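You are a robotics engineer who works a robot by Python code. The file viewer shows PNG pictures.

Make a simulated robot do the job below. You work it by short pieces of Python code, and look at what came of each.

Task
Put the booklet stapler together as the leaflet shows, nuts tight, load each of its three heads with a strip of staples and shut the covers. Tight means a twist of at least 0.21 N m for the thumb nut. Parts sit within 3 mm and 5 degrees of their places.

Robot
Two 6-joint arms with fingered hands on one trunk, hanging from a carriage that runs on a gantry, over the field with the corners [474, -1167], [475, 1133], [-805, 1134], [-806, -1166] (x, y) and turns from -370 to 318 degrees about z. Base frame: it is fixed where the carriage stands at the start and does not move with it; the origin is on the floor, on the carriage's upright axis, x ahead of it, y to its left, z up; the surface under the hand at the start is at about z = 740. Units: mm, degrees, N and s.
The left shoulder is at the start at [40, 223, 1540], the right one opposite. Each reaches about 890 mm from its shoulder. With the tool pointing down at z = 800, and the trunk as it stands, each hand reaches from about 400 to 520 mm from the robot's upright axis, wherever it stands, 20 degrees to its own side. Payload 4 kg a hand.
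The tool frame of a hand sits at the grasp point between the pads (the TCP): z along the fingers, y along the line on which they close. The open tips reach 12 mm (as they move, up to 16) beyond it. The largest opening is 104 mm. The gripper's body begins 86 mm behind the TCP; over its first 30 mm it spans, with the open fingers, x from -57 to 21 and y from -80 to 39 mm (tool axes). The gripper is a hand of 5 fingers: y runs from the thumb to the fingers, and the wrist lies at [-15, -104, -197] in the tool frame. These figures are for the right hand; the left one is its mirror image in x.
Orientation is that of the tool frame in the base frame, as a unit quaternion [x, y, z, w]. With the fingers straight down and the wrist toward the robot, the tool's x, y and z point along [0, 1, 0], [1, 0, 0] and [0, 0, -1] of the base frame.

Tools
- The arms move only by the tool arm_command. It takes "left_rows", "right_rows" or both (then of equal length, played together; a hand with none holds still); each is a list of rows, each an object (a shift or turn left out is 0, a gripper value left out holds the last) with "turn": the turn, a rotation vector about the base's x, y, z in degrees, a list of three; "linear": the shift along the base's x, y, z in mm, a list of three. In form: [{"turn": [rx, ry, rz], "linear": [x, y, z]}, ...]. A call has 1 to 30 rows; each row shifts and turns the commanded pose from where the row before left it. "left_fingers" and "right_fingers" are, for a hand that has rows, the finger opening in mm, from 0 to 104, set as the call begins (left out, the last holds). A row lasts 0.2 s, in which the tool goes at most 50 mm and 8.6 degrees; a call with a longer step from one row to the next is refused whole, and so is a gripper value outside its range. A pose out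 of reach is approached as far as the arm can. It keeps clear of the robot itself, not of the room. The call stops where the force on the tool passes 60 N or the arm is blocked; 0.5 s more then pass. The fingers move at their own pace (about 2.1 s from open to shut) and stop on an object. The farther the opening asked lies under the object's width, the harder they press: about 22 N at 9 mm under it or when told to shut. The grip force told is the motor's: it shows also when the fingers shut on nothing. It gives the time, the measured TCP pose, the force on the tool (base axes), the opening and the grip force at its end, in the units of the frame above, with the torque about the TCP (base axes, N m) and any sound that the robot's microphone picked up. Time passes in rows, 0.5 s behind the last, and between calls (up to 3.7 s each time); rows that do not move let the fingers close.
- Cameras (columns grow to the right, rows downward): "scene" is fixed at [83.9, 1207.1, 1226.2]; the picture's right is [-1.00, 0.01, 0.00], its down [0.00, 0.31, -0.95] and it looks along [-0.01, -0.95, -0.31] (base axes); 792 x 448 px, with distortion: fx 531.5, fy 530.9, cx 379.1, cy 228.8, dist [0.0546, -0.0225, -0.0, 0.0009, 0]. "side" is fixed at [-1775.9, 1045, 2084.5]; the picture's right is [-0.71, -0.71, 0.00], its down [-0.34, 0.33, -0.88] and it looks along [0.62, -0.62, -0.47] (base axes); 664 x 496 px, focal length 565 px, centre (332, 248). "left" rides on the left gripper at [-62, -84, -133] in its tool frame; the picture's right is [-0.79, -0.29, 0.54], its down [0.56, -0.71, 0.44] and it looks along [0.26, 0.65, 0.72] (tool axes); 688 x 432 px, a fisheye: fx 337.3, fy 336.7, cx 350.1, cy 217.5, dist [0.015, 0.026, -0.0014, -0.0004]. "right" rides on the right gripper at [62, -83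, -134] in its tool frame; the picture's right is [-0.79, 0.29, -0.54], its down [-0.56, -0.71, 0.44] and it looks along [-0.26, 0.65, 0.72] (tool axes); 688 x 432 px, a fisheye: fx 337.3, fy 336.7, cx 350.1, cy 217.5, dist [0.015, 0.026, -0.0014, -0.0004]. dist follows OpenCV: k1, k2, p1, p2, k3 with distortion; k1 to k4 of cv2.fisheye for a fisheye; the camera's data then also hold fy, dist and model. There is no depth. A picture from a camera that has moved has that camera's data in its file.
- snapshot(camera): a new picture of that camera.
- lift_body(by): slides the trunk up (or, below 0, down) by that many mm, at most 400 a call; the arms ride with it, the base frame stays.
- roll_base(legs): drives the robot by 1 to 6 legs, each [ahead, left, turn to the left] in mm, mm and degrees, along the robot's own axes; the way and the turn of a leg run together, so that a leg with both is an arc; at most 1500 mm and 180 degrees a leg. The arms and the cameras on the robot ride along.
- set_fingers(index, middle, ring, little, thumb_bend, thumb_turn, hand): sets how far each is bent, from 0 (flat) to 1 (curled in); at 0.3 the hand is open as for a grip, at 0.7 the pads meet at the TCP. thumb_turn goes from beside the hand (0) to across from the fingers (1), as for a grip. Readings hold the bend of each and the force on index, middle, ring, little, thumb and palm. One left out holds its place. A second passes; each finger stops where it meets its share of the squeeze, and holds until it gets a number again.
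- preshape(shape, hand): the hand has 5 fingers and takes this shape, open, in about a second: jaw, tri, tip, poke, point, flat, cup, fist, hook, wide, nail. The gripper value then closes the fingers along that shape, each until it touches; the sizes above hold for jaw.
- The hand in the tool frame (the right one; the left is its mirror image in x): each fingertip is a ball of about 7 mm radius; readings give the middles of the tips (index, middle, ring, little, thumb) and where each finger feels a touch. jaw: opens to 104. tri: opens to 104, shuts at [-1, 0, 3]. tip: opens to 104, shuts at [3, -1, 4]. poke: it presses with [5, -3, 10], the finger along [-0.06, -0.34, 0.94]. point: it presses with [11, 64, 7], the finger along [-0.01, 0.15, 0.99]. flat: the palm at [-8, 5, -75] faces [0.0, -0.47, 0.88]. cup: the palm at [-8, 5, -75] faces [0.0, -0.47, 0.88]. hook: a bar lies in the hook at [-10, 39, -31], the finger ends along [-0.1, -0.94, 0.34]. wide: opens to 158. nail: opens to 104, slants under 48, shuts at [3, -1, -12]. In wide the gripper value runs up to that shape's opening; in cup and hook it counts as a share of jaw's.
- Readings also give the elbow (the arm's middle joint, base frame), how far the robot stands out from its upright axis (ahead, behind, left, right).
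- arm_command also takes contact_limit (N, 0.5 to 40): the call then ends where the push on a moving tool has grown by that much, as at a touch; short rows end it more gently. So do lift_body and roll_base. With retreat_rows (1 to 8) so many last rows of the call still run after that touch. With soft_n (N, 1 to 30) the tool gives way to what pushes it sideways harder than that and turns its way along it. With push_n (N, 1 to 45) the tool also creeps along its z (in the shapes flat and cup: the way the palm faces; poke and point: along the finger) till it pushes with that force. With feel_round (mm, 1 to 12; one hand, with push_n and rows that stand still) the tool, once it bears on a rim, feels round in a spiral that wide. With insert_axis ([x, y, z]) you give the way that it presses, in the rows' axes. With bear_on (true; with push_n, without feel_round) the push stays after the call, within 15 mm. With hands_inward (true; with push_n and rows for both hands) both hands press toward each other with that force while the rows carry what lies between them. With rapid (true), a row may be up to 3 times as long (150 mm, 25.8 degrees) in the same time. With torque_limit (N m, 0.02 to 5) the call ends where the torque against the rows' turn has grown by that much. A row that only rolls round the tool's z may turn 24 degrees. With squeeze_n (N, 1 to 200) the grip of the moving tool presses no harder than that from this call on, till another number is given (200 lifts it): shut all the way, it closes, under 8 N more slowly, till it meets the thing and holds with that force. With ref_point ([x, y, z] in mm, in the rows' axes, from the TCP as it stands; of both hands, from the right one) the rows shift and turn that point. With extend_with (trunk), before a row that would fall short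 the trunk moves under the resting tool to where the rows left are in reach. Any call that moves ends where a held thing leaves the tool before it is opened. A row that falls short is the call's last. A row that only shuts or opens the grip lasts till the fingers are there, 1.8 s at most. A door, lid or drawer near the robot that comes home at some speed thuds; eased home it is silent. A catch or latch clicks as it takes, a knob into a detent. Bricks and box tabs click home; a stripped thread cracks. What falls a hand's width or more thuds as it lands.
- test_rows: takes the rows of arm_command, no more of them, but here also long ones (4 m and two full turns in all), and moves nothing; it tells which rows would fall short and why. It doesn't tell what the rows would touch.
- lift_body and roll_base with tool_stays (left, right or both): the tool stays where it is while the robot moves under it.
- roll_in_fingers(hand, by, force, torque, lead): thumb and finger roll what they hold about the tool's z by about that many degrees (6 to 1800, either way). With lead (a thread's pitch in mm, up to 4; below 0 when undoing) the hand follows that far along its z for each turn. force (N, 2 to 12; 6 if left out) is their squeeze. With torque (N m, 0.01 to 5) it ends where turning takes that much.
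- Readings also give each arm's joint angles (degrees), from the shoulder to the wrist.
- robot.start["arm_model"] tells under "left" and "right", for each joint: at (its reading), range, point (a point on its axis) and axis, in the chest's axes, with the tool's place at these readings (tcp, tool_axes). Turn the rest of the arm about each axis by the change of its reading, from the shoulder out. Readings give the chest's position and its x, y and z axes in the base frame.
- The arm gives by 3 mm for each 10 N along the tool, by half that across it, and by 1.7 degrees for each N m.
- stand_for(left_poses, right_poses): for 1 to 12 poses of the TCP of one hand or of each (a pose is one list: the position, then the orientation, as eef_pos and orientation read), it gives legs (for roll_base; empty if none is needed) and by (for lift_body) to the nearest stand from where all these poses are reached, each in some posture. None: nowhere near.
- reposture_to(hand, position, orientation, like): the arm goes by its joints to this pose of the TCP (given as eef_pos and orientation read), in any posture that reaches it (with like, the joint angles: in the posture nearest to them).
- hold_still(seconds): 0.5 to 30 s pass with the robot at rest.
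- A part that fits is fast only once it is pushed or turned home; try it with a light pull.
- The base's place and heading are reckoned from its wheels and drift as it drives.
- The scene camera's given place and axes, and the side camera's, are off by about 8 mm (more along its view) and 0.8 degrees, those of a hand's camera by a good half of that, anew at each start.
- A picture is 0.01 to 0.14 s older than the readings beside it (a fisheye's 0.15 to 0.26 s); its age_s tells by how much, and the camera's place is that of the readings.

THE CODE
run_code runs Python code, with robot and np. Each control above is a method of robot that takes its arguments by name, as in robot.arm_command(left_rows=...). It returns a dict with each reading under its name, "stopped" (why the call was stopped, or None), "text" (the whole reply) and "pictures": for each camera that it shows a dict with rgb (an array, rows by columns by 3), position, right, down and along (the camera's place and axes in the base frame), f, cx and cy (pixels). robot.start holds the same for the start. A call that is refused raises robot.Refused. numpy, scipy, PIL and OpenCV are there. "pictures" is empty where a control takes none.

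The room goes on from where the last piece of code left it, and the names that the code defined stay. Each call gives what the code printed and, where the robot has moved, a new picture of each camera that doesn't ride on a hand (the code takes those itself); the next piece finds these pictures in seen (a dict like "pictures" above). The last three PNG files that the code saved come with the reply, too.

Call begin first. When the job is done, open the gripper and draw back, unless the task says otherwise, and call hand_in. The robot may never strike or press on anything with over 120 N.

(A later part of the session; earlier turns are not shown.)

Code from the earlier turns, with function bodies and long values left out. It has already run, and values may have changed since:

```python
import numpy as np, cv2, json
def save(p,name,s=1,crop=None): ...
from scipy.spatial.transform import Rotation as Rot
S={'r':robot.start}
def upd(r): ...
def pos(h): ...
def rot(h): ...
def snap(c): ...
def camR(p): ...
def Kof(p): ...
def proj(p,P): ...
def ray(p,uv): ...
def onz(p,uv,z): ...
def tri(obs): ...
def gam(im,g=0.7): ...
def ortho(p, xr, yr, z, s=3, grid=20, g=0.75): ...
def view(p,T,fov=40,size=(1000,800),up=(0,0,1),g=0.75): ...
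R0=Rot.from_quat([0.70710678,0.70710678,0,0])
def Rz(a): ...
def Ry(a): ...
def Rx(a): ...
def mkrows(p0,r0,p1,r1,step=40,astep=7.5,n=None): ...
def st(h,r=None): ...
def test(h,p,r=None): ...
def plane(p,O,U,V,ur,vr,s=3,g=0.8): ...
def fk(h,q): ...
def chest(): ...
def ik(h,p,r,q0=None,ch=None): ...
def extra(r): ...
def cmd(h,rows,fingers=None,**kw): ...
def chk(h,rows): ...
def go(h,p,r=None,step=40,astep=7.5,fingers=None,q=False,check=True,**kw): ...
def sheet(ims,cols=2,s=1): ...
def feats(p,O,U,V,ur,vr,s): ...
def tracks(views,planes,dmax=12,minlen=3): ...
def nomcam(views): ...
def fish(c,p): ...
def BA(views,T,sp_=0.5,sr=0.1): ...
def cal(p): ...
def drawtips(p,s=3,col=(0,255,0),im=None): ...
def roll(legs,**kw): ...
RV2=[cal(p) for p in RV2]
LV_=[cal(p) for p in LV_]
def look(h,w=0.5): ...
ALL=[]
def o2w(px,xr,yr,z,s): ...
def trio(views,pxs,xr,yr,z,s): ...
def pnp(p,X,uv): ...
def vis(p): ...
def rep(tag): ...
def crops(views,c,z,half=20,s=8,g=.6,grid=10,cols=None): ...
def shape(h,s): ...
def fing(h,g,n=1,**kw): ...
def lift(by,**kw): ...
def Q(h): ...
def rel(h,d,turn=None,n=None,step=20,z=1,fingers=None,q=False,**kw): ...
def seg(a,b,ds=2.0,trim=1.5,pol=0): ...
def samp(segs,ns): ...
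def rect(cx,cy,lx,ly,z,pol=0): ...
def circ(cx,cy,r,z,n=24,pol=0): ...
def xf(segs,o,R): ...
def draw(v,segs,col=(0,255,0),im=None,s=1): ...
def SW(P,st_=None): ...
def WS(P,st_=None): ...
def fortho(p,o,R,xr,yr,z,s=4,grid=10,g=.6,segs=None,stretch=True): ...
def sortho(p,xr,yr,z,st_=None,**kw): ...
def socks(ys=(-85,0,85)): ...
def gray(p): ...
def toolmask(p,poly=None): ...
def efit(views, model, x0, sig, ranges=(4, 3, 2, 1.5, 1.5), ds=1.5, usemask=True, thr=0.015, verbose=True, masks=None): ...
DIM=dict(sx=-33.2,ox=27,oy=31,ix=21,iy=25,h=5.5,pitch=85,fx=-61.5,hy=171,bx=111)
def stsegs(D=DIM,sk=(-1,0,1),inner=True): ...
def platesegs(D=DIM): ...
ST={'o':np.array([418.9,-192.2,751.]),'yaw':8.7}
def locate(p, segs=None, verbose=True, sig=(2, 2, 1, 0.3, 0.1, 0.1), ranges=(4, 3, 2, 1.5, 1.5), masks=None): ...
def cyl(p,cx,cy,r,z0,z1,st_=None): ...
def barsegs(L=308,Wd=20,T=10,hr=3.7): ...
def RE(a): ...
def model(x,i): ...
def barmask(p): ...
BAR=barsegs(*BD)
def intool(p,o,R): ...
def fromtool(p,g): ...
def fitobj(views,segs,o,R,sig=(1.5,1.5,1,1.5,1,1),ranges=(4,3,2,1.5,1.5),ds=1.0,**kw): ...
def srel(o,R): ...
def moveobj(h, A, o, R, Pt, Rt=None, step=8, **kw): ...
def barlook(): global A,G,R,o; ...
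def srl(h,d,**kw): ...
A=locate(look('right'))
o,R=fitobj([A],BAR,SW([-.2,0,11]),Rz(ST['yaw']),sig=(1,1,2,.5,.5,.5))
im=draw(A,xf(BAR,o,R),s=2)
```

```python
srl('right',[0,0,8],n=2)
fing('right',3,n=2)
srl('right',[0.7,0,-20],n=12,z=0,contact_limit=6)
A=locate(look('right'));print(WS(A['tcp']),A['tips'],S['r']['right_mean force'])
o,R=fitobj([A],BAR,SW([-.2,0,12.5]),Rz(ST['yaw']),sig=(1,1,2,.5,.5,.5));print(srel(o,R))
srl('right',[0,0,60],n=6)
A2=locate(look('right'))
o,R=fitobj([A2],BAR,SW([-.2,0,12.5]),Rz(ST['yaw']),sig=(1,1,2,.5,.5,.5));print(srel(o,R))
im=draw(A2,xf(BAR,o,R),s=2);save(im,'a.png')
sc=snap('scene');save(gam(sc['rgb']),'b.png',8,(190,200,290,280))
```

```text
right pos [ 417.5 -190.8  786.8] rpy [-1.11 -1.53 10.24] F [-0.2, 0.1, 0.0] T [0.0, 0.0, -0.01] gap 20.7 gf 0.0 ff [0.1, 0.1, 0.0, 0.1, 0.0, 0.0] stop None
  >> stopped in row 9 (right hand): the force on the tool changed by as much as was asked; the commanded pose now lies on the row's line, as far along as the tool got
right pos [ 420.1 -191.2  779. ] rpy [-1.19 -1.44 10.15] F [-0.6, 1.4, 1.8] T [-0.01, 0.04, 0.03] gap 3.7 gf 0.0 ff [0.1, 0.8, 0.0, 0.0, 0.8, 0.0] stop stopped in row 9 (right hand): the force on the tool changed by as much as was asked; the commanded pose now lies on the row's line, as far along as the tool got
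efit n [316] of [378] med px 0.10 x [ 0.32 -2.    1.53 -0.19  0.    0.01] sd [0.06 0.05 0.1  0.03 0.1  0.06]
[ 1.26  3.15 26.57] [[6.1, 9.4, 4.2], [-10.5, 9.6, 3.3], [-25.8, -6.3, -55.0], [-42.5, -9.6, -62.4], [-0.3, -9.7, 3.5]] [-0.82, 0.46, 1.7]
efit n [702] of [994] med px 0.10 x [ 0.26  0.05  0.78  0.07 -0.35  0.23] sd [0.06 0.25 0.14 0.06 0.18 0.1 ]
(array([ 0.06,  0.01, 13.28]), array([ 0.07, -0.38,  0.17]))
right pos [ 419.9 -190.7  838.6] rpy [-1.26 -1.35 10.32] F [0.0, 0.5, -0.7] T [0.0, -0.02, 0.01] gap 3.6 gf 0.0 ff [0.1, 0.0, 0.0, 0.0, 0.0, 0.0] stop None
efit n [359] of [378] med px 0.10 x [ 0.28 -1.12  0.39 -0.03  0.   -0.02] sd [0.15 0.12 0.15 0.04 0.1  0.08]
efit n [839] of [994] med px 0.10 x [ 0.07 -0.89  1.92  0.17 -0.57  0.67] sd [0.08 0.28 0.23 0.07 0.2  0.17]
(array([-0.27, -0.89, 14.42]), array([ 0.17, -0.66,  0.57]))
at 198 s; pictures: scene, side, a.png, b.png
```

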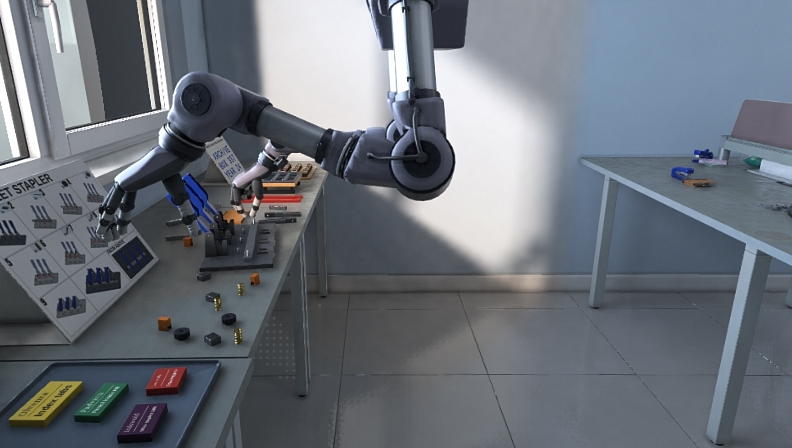

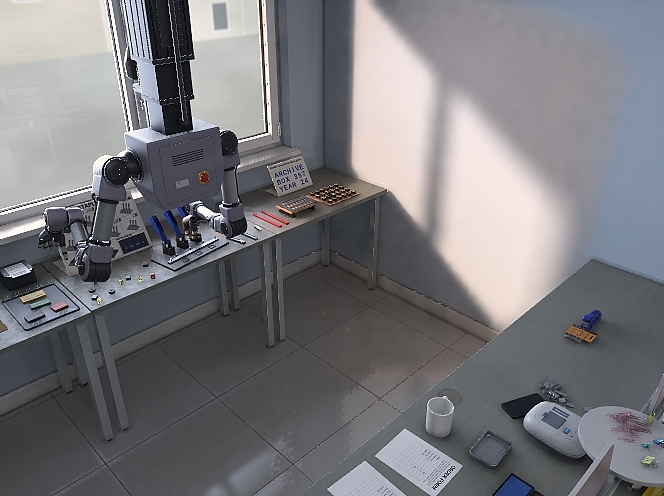

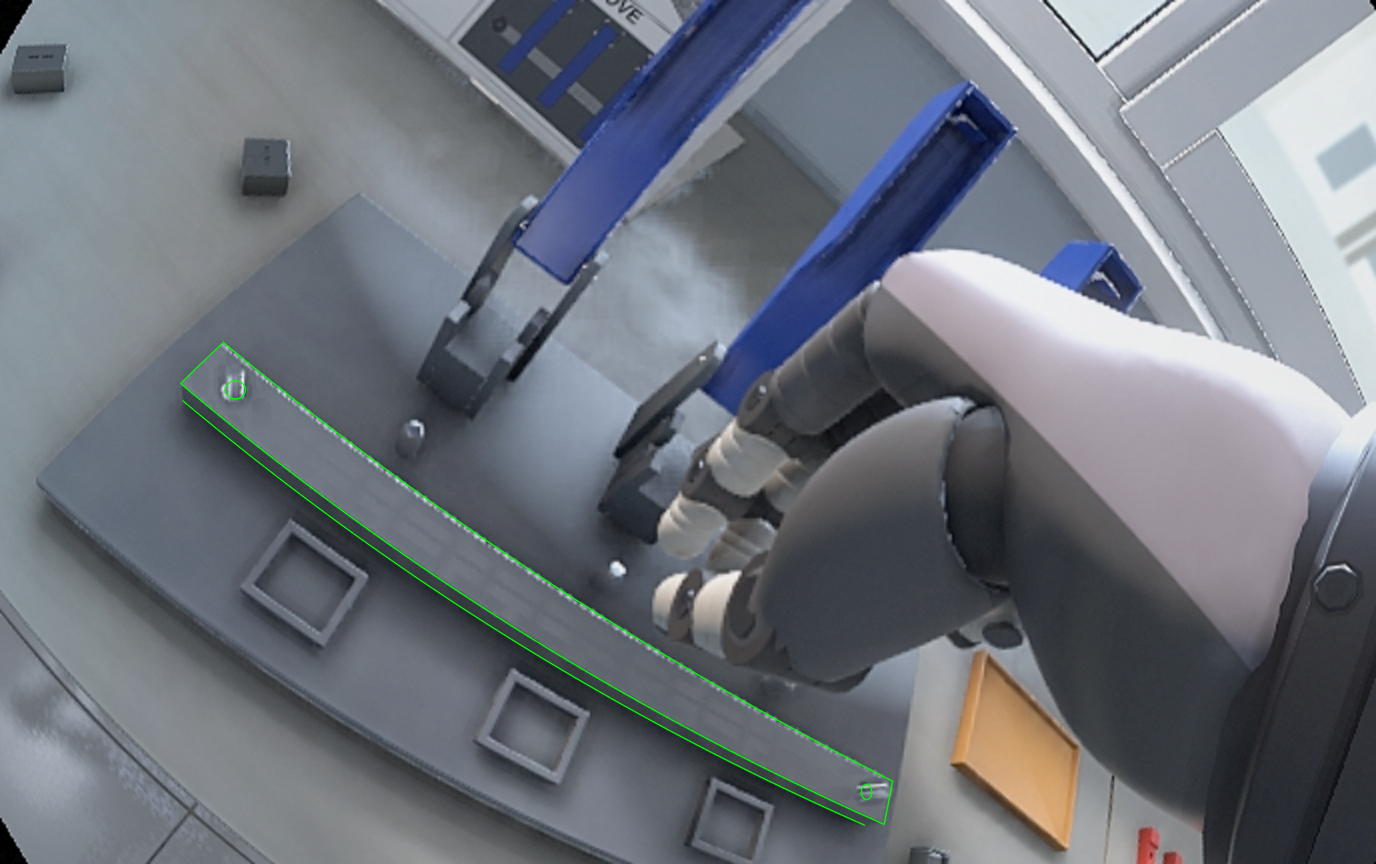

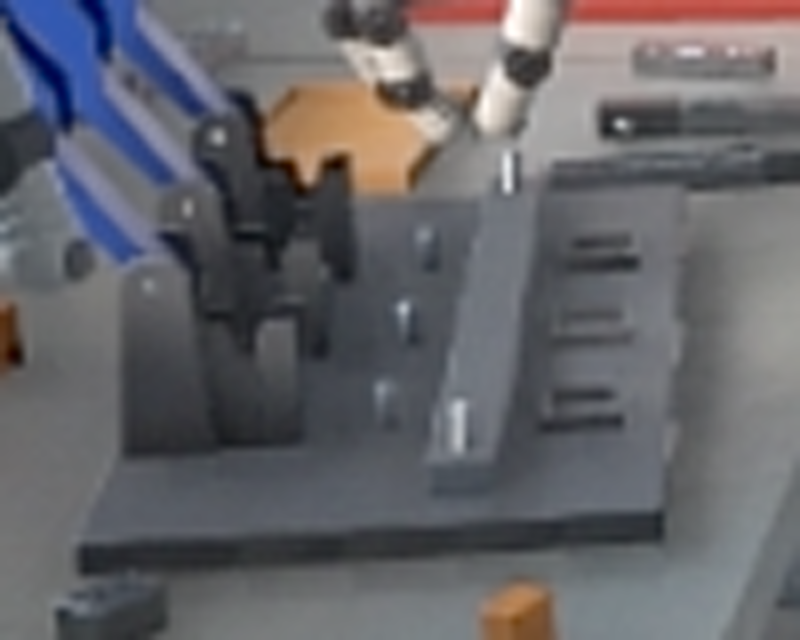

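```python
TZ=739.
go('right',[415,-200,860],R0)
shape('right','tip');fing('right',46)
roll([[0,470,0]])
go('right',[432,308,800],R0)
p=look('right');print(Q('right'),p['tips']);save(gam(p['rgb']),'a.png',2);save(ortho(p,(320,500),(260,370),752,6,10),'b.png')
```

```text
right pos [ 413.8 -200.9  860.3] rpy [ 0.08 -0.24 -0.32] F [0.6, -0.2, 0.3] T [-0.01, -0.02, 0.0] gap 3.6 gf 0.0 ff [0.0, 0.1, 0.0, 0.0, 0.0, 0.0] stop None
base [4.5, 549.3, -1.1] None
right pos [431.2 307.1 800.4] rpy [ 0.16 -0.16 -0.  ] F [-0.8, 0.7, 0.3] T [-0.04, 0.03, 0.01] gap 46.6 gf 0.1 ff [0.1, 0.1, 0.0, 0.0, 0.0, 0.0] stop None
[-8.2, -5.9, 0.0, 93.0, -4.7, -47.6, -1.7] [[7.7, 28.9, 4.6], [-9.2, -4.2, -46.9], [-25.8, -6.3, -55.0], [-42.9, -9.3, -62.0], [0.2, -30.9, 2.5]]
at 207 s; pictures: scene, side, a.png, b.png
```

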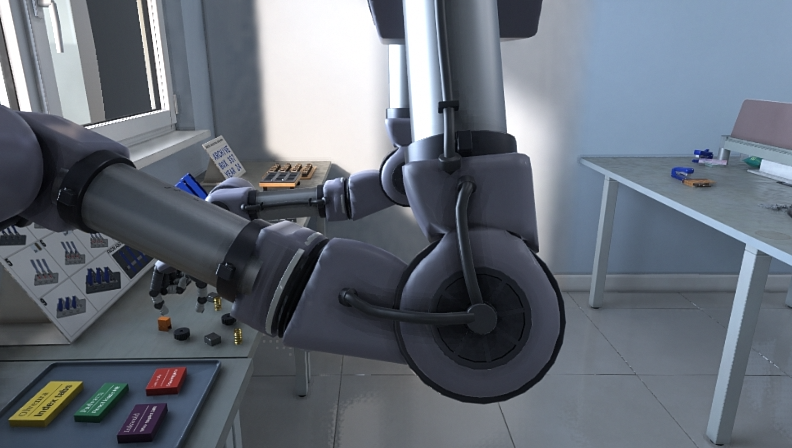

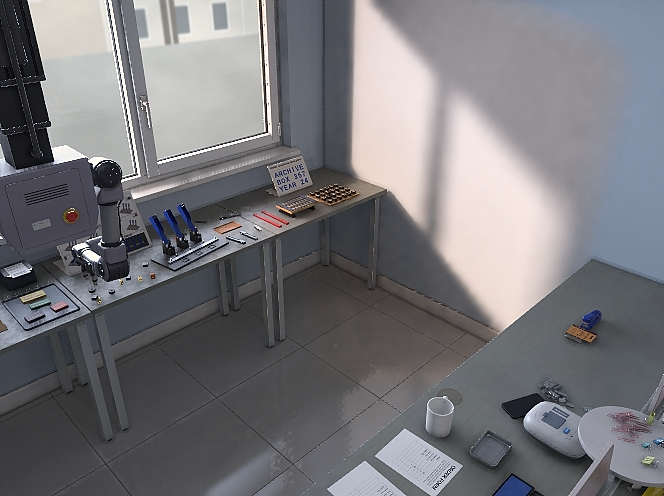

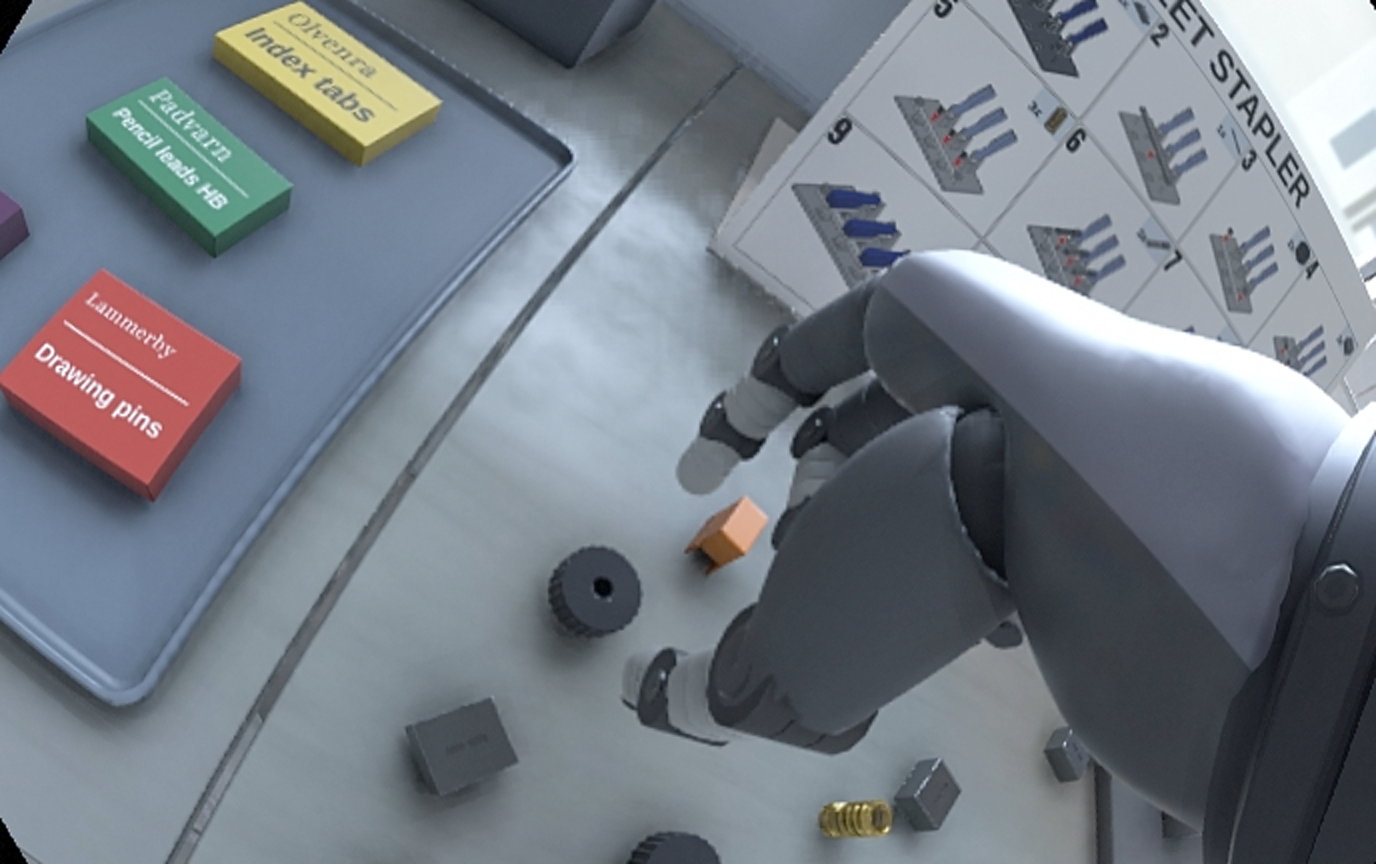

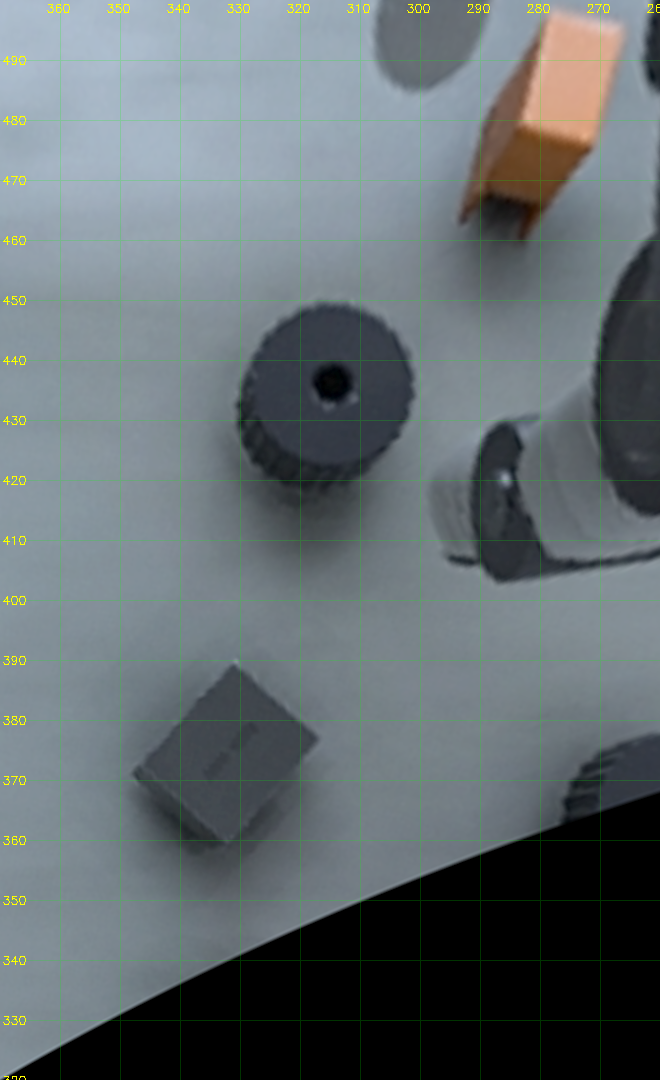

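```python
def nutsegs(p,o,R,r=13.7,h=12):
    c=R.inv().apply(p['position']-o);a0=np.arctan2(c[1],c[0])
    low=[((r*np.cos(a),r*np.sin(a),-h),(r*np.cos(a+.2),r*np.sin(a+.2),-h),-1) for a in a0+np.arange(-1.2,1.2,.2)]
    far=[((r*np.cos(a),r*np.sin(a),0),(r*np.cos(a+.2),r*np.sin(a+.2),0),-1) for a in a0+np.arange(1.6,4.6,.2)]
    return far+low+circ(0,0,3.1,0,10,-1)
def full(): return np.full((432,688),255,np.uint8)
I3=Rot.identity()
o,R=fitobj([p],nutsegs,np.array([436.2,314.5,751]),I3,sig=(2,2,.3,.01,.01,.01),ds=.5,ranges=(3,2,1.5));print(o)
rel('right',[o[0]+.9-p['tcp'][0],o[1]-3.9-p['tcp'][1],770-p['tcp'][2]],step=10)
p=look('right');o,R=fitobj([p],nutsegs,o,I3,sig=(2,2,.3,.01,.01,.01),ds=.5,ranges=(4,2,1.5),usemask=False);print(o,o-p['tcp'])
save(draw(p,xf(nutsegs(p,o,R),o,R),s=4)[700:1500,1000:1800],'a.png')
```

```text
efit n [84] of [128] med px 0.42 x [ 0.53 -0.68 -0.35  0.    0.    0.  ] sd [0.17 0.12 0.29 0.01 0.01 0.01]
[436.73 313.82 750.65]
right pos [437.4 310.  769.7] rpy [ 0.16 -0.16 -0.  ] F [-0.1, 0.4, -0.1] T [0.04, 0.03, 0.0] gap 46.6 gf 0.1 ff [0.0, 0.0, 0.0, 0.0, 0.1, 0.0] stop None
efit n [127] of [128] med px 0.35 x [ 1.41 -0.28 -0.56 -0.    0.    0.  ] sd [0.16 0.12 0.26 0.01 0.01 0.01]
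[438.14 313.53 750.09] [  0.54   3.43 -19.81]
at 209 s; pictures: scene, side, a.png
```

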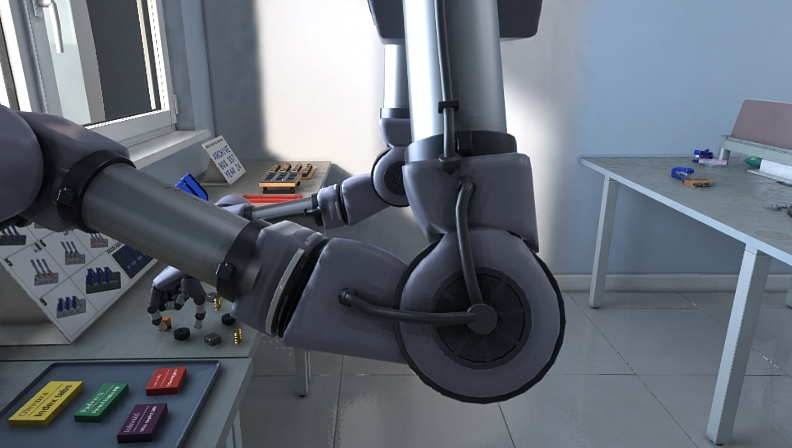

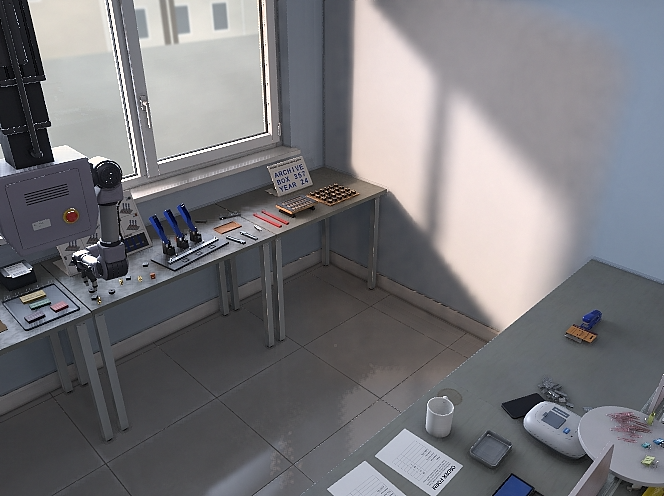

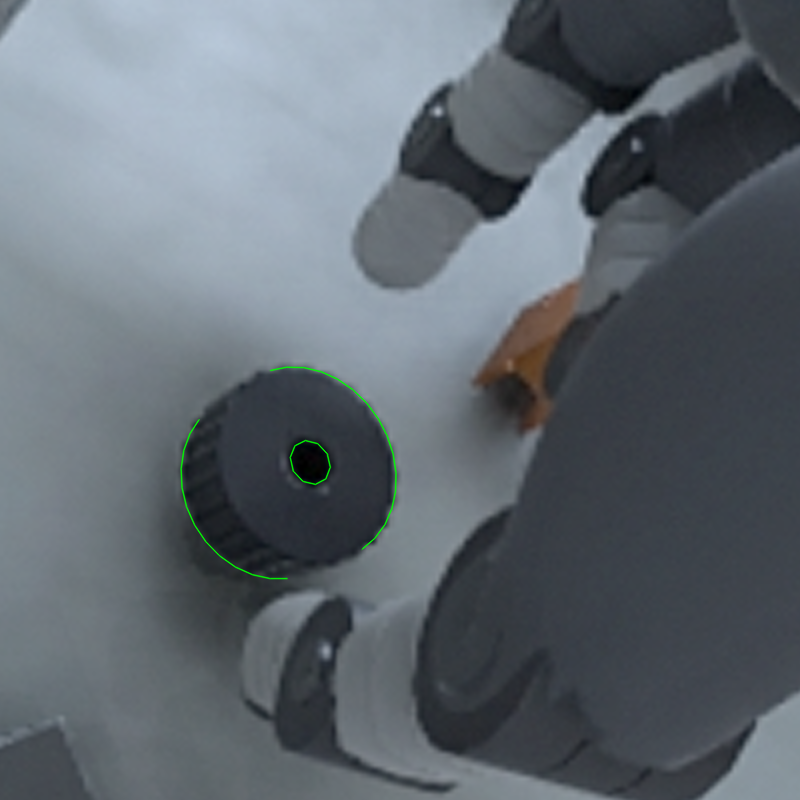

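```python
def zoom(p,segs=None,box=(270,180,450,360),s=5,col=(0,255,0),g=.6):
    im=cv2.resize(gam(p['rgb'],g),None,fx=s,fy=s,interpolation=cv2.INTER_CUBIC)
    if segs: draw(p,segs,col,im,s)
    return np.ascontiguousarray(im[box[1]*s:box[3]*s,box[0]*s:box[2]*s])
rel('right',[0.8,-0.4,-22],n=11,z=0,contact_limit=2.5)
p=look('right');o,R=fitobj([p],nutsegs,o,I3,sig=(2,2,.3,.01,.01,.01),ds=.5,ranges=(4,2,1.5),usemask=False);print(o,o-p['tcp'])
a=zoom(p,xf(nutsegs(p,o,R),o,R),s=4)
rel('right',[0,0,0.6])
fing('right',15,n=4,squeeze_n=10);st('right')
p0=look('right');print(p0['tips'])
save(np.hstack([a,zoom(p0,s=4)]),'a.png')
```

```text
>> stopped in row 11 (right hand): the force on the tool changed by as much as was asked; the commanded pose now lies on the row's line, as far along as the tool got
right pos [440.7 309.2 752.2] rpy [ 0.16 -0.16 -0.16] F [-0.5, 0.2, 0.7] T [0.01, 0.02, -0.02] gap 47.1 gf 0.1 ff [0.1, 0.0, 0.1, 0.1, 0.6, 0.0] stop stopped in row 11 (right hand): the force on the tool changed by as much as was asked; the commanded pose now lies on the row's line, as far along as the tool got
efit n [126] of [128] med px 0.35 x [ 1.57 -0.49 -0.41  0.    0.    0.  ] sd [0.16 0.12 0.25 0.01 0.01 0.01]
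[439.71 313.04 749.67] [-0.99  3.74 -2.63]
right pos [440.7 309.3 752.3] rpy [ 0.16 -0.16 -0.16] F [0.4, 0.6, 0.0] T [0.0, 0.0, 0.01] gap 47.1 gf 0.1 ff [0.1, 0.0, 0.0, 0.0, 0.5, 0.0] stop None
right pos [440.  310.2 751.2] rpy [ 0.16 -0.16 -0.  ] F [-0.5, -0.6, 0.7] T [0.01, -0.01, -0.04] gap 25.1 gf 10.1 ff [7.6, 0.0, 0.0, 0.1, 7.6, 0.0] stop None
[[7.6, 16.9, 3.7], [-9.4, -2.6, -57.4], [-27.1, -4.4, -64.5], [-43.0, -8.4, -70.8], [-1.1, -19.0, 2.0]]
at 215 s; pictures: scene, side, a.png
```

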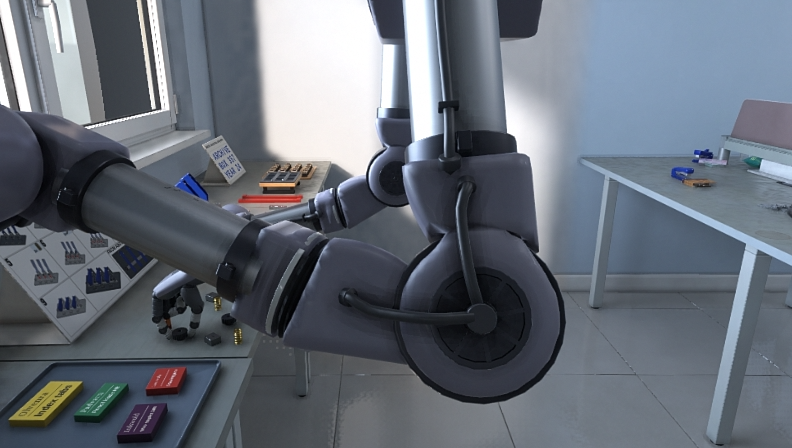

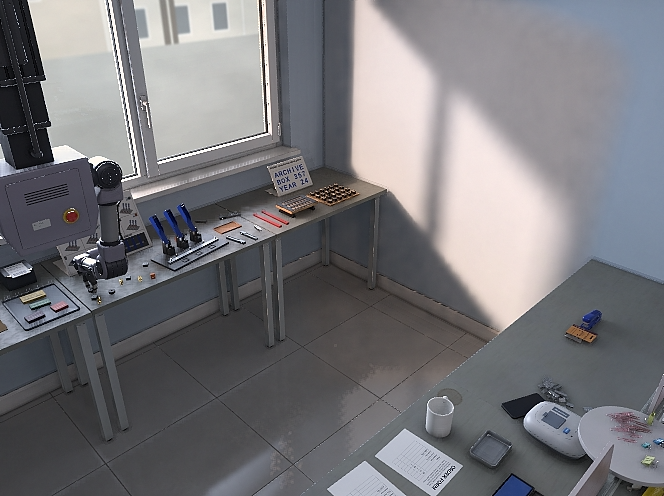

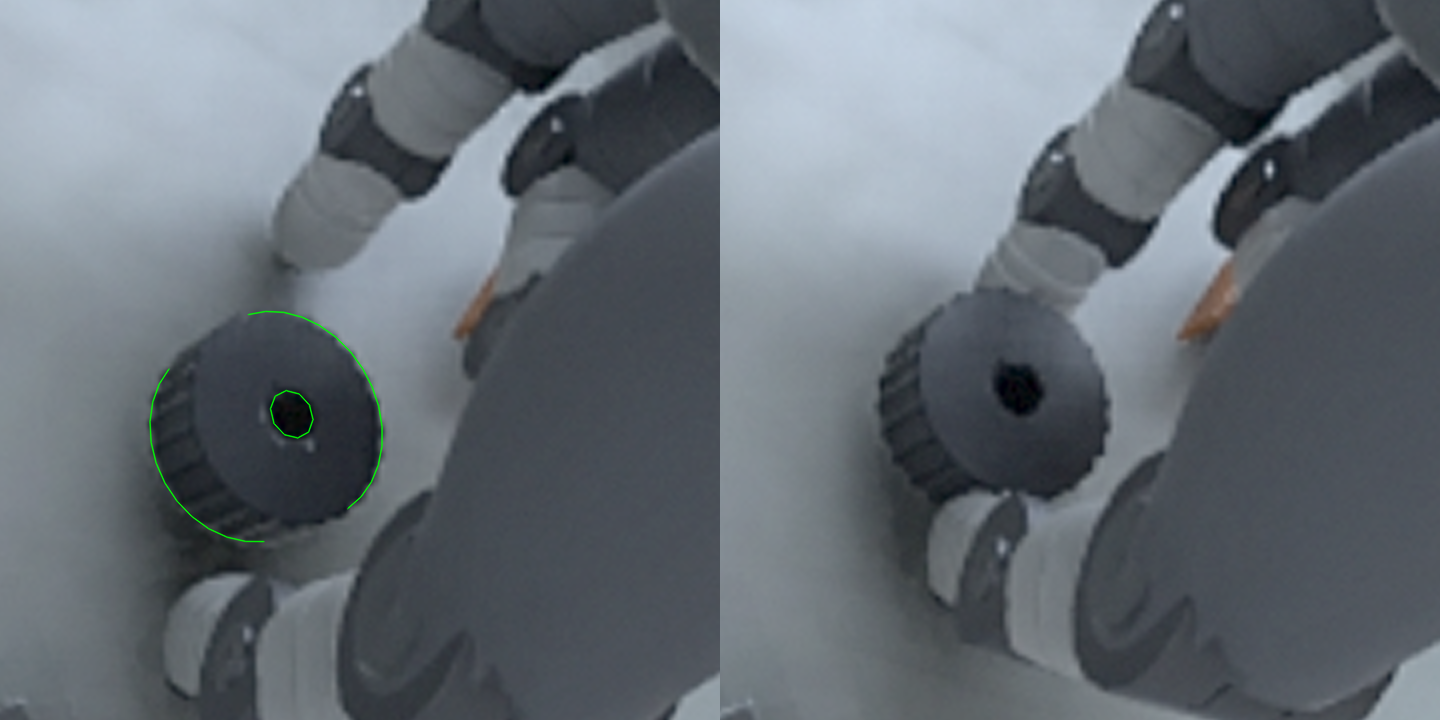

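```python
rel('right',[0,0,30],n=5)
p1=look('right');print(p1['tips'],S['r']['right_finger forces'])
def nutsegs(p,o,R,r=14,h=12,hr=3.1):
    c=R.inv().apply(p['position']-o);a0=np.arctan2(c[1],c[0])
    arc=lambda A,z,pol:[((r*np.cos(a),r*np.sin(a),z),(r*np.cos(a+.2),r*np.sin(a+.2),z),pol) for a in a0+A]
    return arc(np.arange(1.6,4.6,.2),0,-1)+arc(np.arange(-1.2,1.2,.2),-h,-1)+circ(0,0,hr,0,10,-1)+arc(np.arange(-1.2,1.2,.2),0,1)
VV=[LV_[4],LV_[5],LV_[11],LV_[9],LV_[10],RV2[2],RV2[3],RV2[8],ALL[-5],ALL[-4],ALL[-3]]
def model(x,i):
    o=x[3:6]+x[6+3*i:9+3*i]
    return xf(nutsegs(VV[i],np.array([436,316,752.]),I3,x[0],x[1],x[2]),o,I3)
x=efit(VV,model,[14,12,3.1,436.5,315,752]+[0,0,0]*len(VV),[1,2,.5,3,3,3]+[.8,.8,.7]*len(VV),ds=.8,usemask=False,verbose=False,ranges=(5,3,2,1.5));print(x[:6],x[6:].reshape(-1,3))
ND=x[:3]
save(np.hstack([zoom(VV[-1],model(x,len(VV)-1),s=4),zoom(p1,s=4)]),'a.png')
```

```text
right pos [440.1 310.7 780.7] rpy [ 0.16 -0.16 -0.  ] F [-0.7, -0.1, -0.7] T [0.03, -0.01, 0.0] gap 25.1 gf 10.0 ff [7.6, 0.0, 0.0, 0.0, 7.7, 0.0] stop None
[[7.6, 16.9, 3.7], [-9.4, -2.6, -57.4], [-27.1, -4.4, -64.5], [-43.0, -8.4, -70.8], [-1.1, -19.0, 2.0]] [7.5, 0.0, 0.1, 0.1, 7.6, 0.0]
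[ 13.36  10.77   3.08 435.44 315.5  754.77] [[ 0.25  0.35  0.29]
 [-0.65 -0.97  0.27]
 [-0.67  1.12  0.27]
 [-0.25  0.9   0.43]
 [-0.61 -0.39  0.93]
 [ 1.32 -0.36  0.15]
 [-0.3  -0.02 -0.43]
 [-0.55  0.46  0.37]
 [-0.39 -0.35 -0.9 ]
 [ 0.38 -0.29 -0.66]
 [ 1.38 -0.4  -0.57]]
at 217 s; pictures: scene, side, a.png
```

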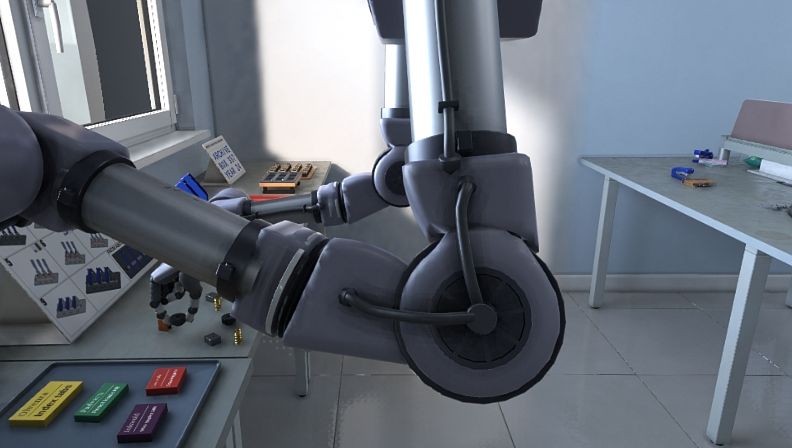

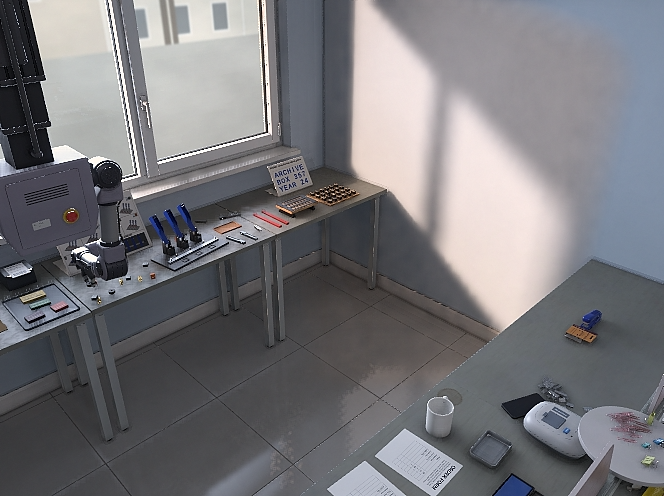

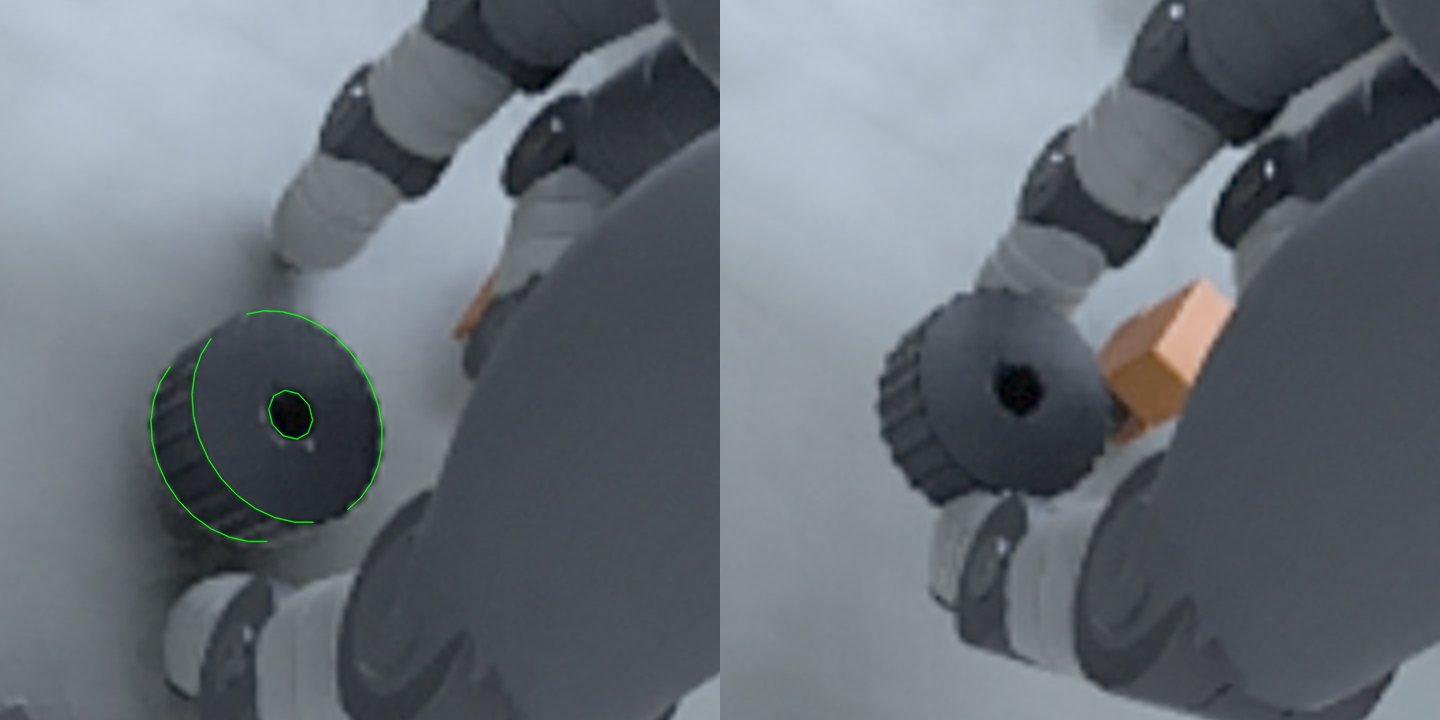

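```python
NUT=lambda p,o,R: nutsegs(p,o,R,*ND)
def gfit(p,segs,G,sig=(1.5,1.5,.5,.01,2,2),**kw):
    o,R=fromtool(p,G)
    kw.setdefault('usemask',False);kw.setdefault('ds',.6)
    o,R=fitobj([p],segs,o,R,sig=sig,**kw);return o,R
G=(np.array([3.5,-1,-2.7]),R0.inv())
o,R=gfit(p1,NUT,G,ranges=(5,3,2,1.5));G=intool(p1,o,R);print(G[0],R.as_euler('ZYX',degrees=True))
a=zoom(p1,xf(NUT(p1,o,R),o,R),s=4)
go('right',[400,300,850],Rz(8.7)*R0)
roll([[0,-340,0]])
go('right',SW([1,136.5,60]),Rz(8.7)*R0)
def basesegs(anv=()):
    s=[]
    for k in (-1,0,1):
        s+=rect(DIM['sx'],k*85,DIM['ox'],DIM['oy'],DIM['h'],1) if k not in anv else []
        if k not in anv: s+=rect(DIM['sx'],k*85,DIM['ix'],DIM['iy'],DIM['h'],-1)
    return s
A=locate(look('right'),basesegs(),ranges=(8,5,3,2,1.5),sig=(3,3,1,.5,.1,.1))
im=draw(A,xf(stsegs()+cyl(A,-.2,140,3,12,26),ST['o'],Rz(ST['yaw'])),(255,0,0),None,2);save(im,'b.png');save(a,'a.png')
```

```text
efit n [116] of [137] med px 0.20 x [-0.01  2.94  0.22  0.    1.08 -0.33] sd [0.22 0.15 0.36 0.01 0.57 0.64]
[ 6.44 -1.01 -2.91] [ 0.    0.92 -0.17]
right pos [398.2 300.2 852. ] rpy [-0.41 -0.05  8.76] F [0.2, -0.1, -0.5] T [0.01, 0.05, 0.0] gap 25.1 gf 10.3 ff [7.6, 0.1, 0.1, 0.0, 7.7, 0.0] stop None
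base [-2.8, 214.9, -1.4] None
right pos [400.2 -56.4 809.5] rpy [-0.32  0.02  8.44] F [0.7, -0.4, 0.2] T [0.02, -0.03, 0.0] gap 24.6 gf 9.8 ff [7.6, 0.1, 0.0, 0.0, 7.6, 0.0] stop None
efit n [193] of [378] med px 0.10 x [-0.38 -2.34  0.2  -0.1  -0.    0.03] sd [0.19 0.21 0.43 0.08 0.1  0.09]
at 223 s; pictures: scene, side, b.png, a.png
```

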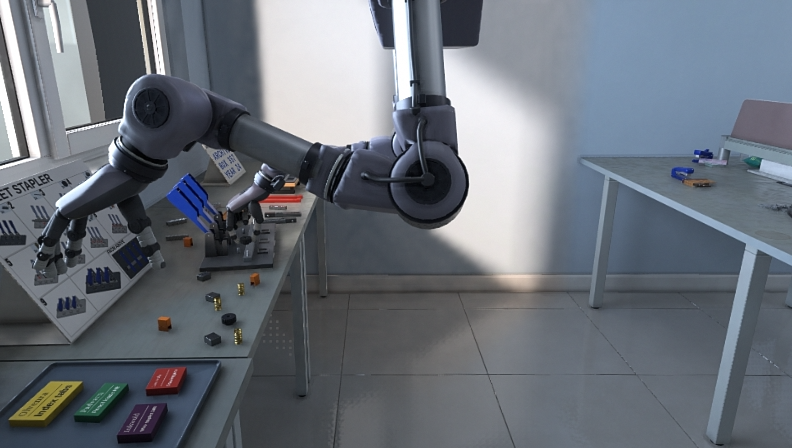

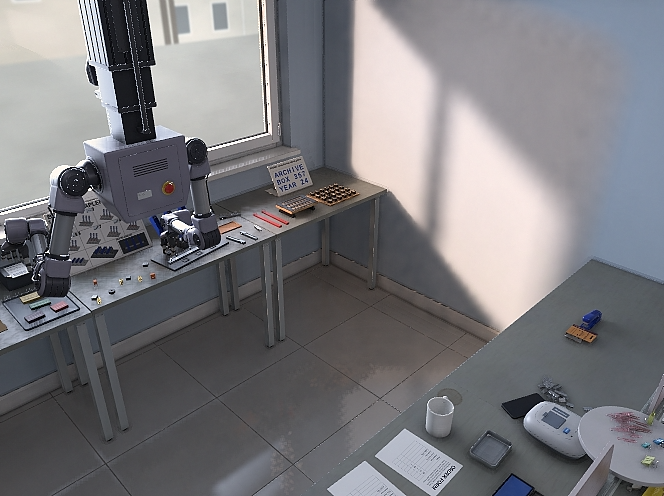

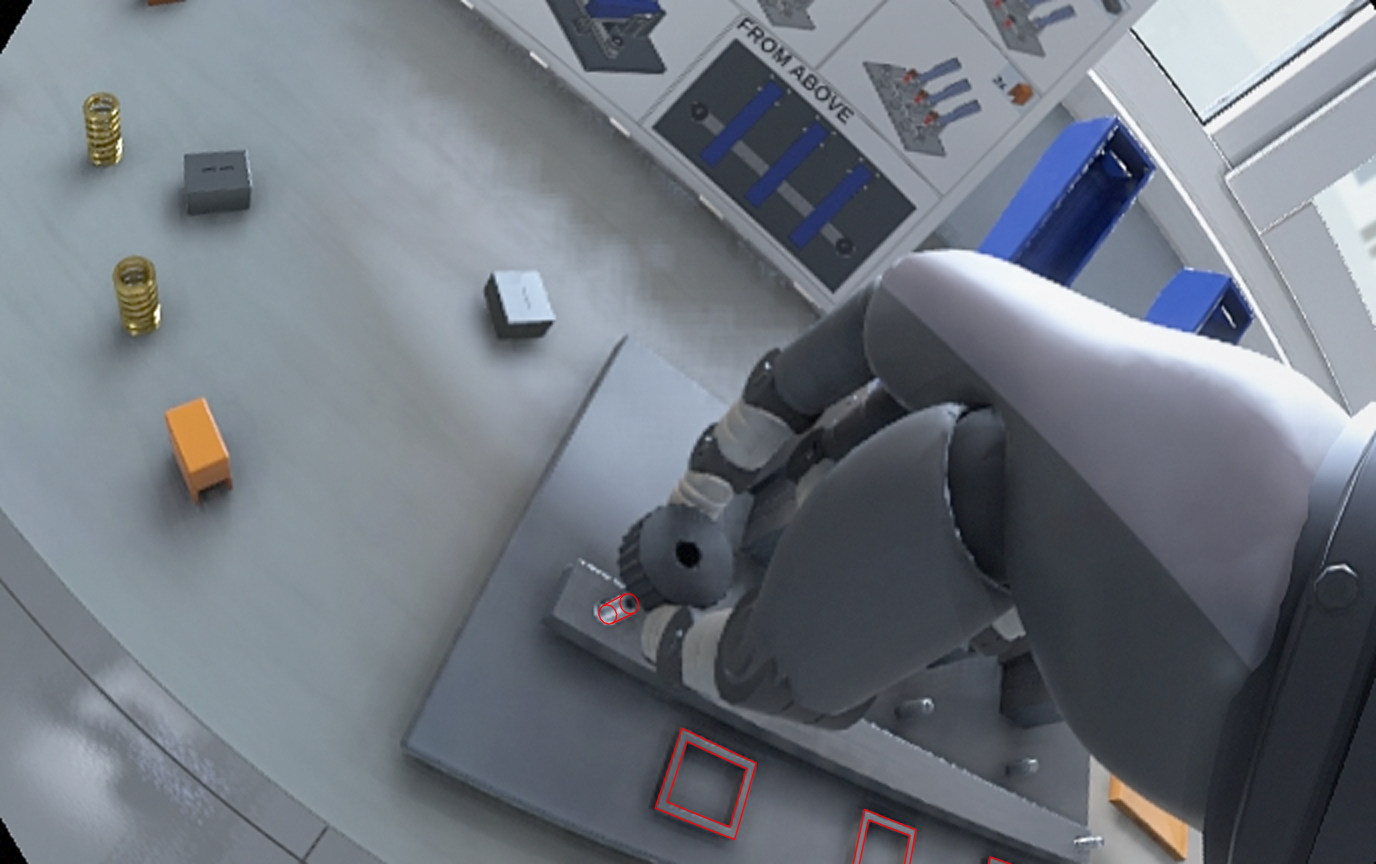

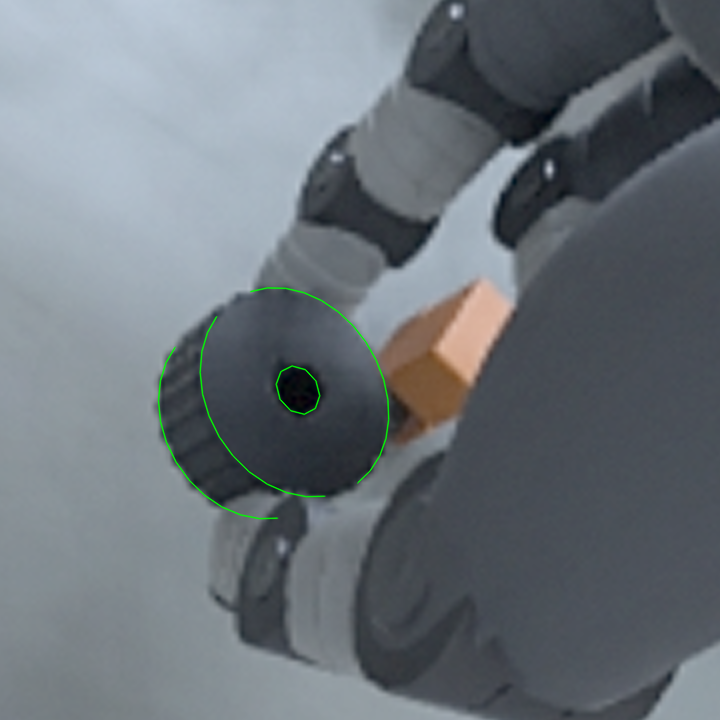

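```python
def objlook(segs,sig=(1.5,1.5,.3,.01,1.5,1.5),bs=None,h='right',ref=None,box=(270,200,430,360),extra_segs=None,ranges=(4,3,2,1.5,1.5),**kw):
    global A,o,R,G
    A=locate(look(h),bs or basesegs(),ranges=ranges,verbose=False)
    o,R=gfit(A,segs,G,sig=sig,verbose=False,**kw);G=intool(A,o,R)
    sg=segs(A,o,R) if callable(segs) else segs
    print('obj',*srel(o,R),'in tool',G[0],'corr',A['corr'],'F',S['r'][h+'_mean force'],'ff',S['r'][h+'_finger forces'])
    im=zoom(A,xf(sg,o,R),box=box,s=5)
    im2=draw(A,xf((bs or basesegs())+(extra_segs(A) if extra_segs else []),ST['o'],Rz(ST['yaw'])),(255,0,0),None,2)
    im2=cv2.resize(im2,(int(im2.shape[1]*im.shape[0]/im2.shape[0]),im.shape[0]))
    save(np.hstack([im,im2[:,200:1100]]),'a.png')
stud=lambda y:(lambda A: cyl(A,-.2,y,3,12,26))
o,R=gfit(A,NUT,G);print(srel(o,R))
rel('right',SW([-.2,140,45])-o,step=8)
objlook(NUT,extra_segs=stud(140))
```

```text
efit n [102] of [137] med px 0.21 x [-0.14  0.23  0.16  0.   -0.05 -0.94] sd [0.26 0.12 0.4  0.01 0.58 0.75]
(array([  1.29, 144.07,  62.83]), array([-0.19,  1.2 , -1.62]))
right pos [399.3 -60.1 793. ] rpy [-0.32  0.02  8.44] F [-0.1, -0.4, -0.2] T [0.0, 0.0, 0.0] gap 24.6 gf 9.9 ff [7.6, 0.0, 0.0, 0.0, 7.6, 0.0] stop None
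obj [ -0.47 141.69  45.32] [-0.16  1.28 -1.76] in tool [ 6.69 -1.15 -3.05] corr [ 0.16 -1.53 -0.32 -0.13  0.    0.03] F [-0.21, 0.11, 0.17] ff [7.6, 0.0, 0.1, 0.0, 7.5, 0.0]
at 225 s; pictures: scene, side, a.png
```

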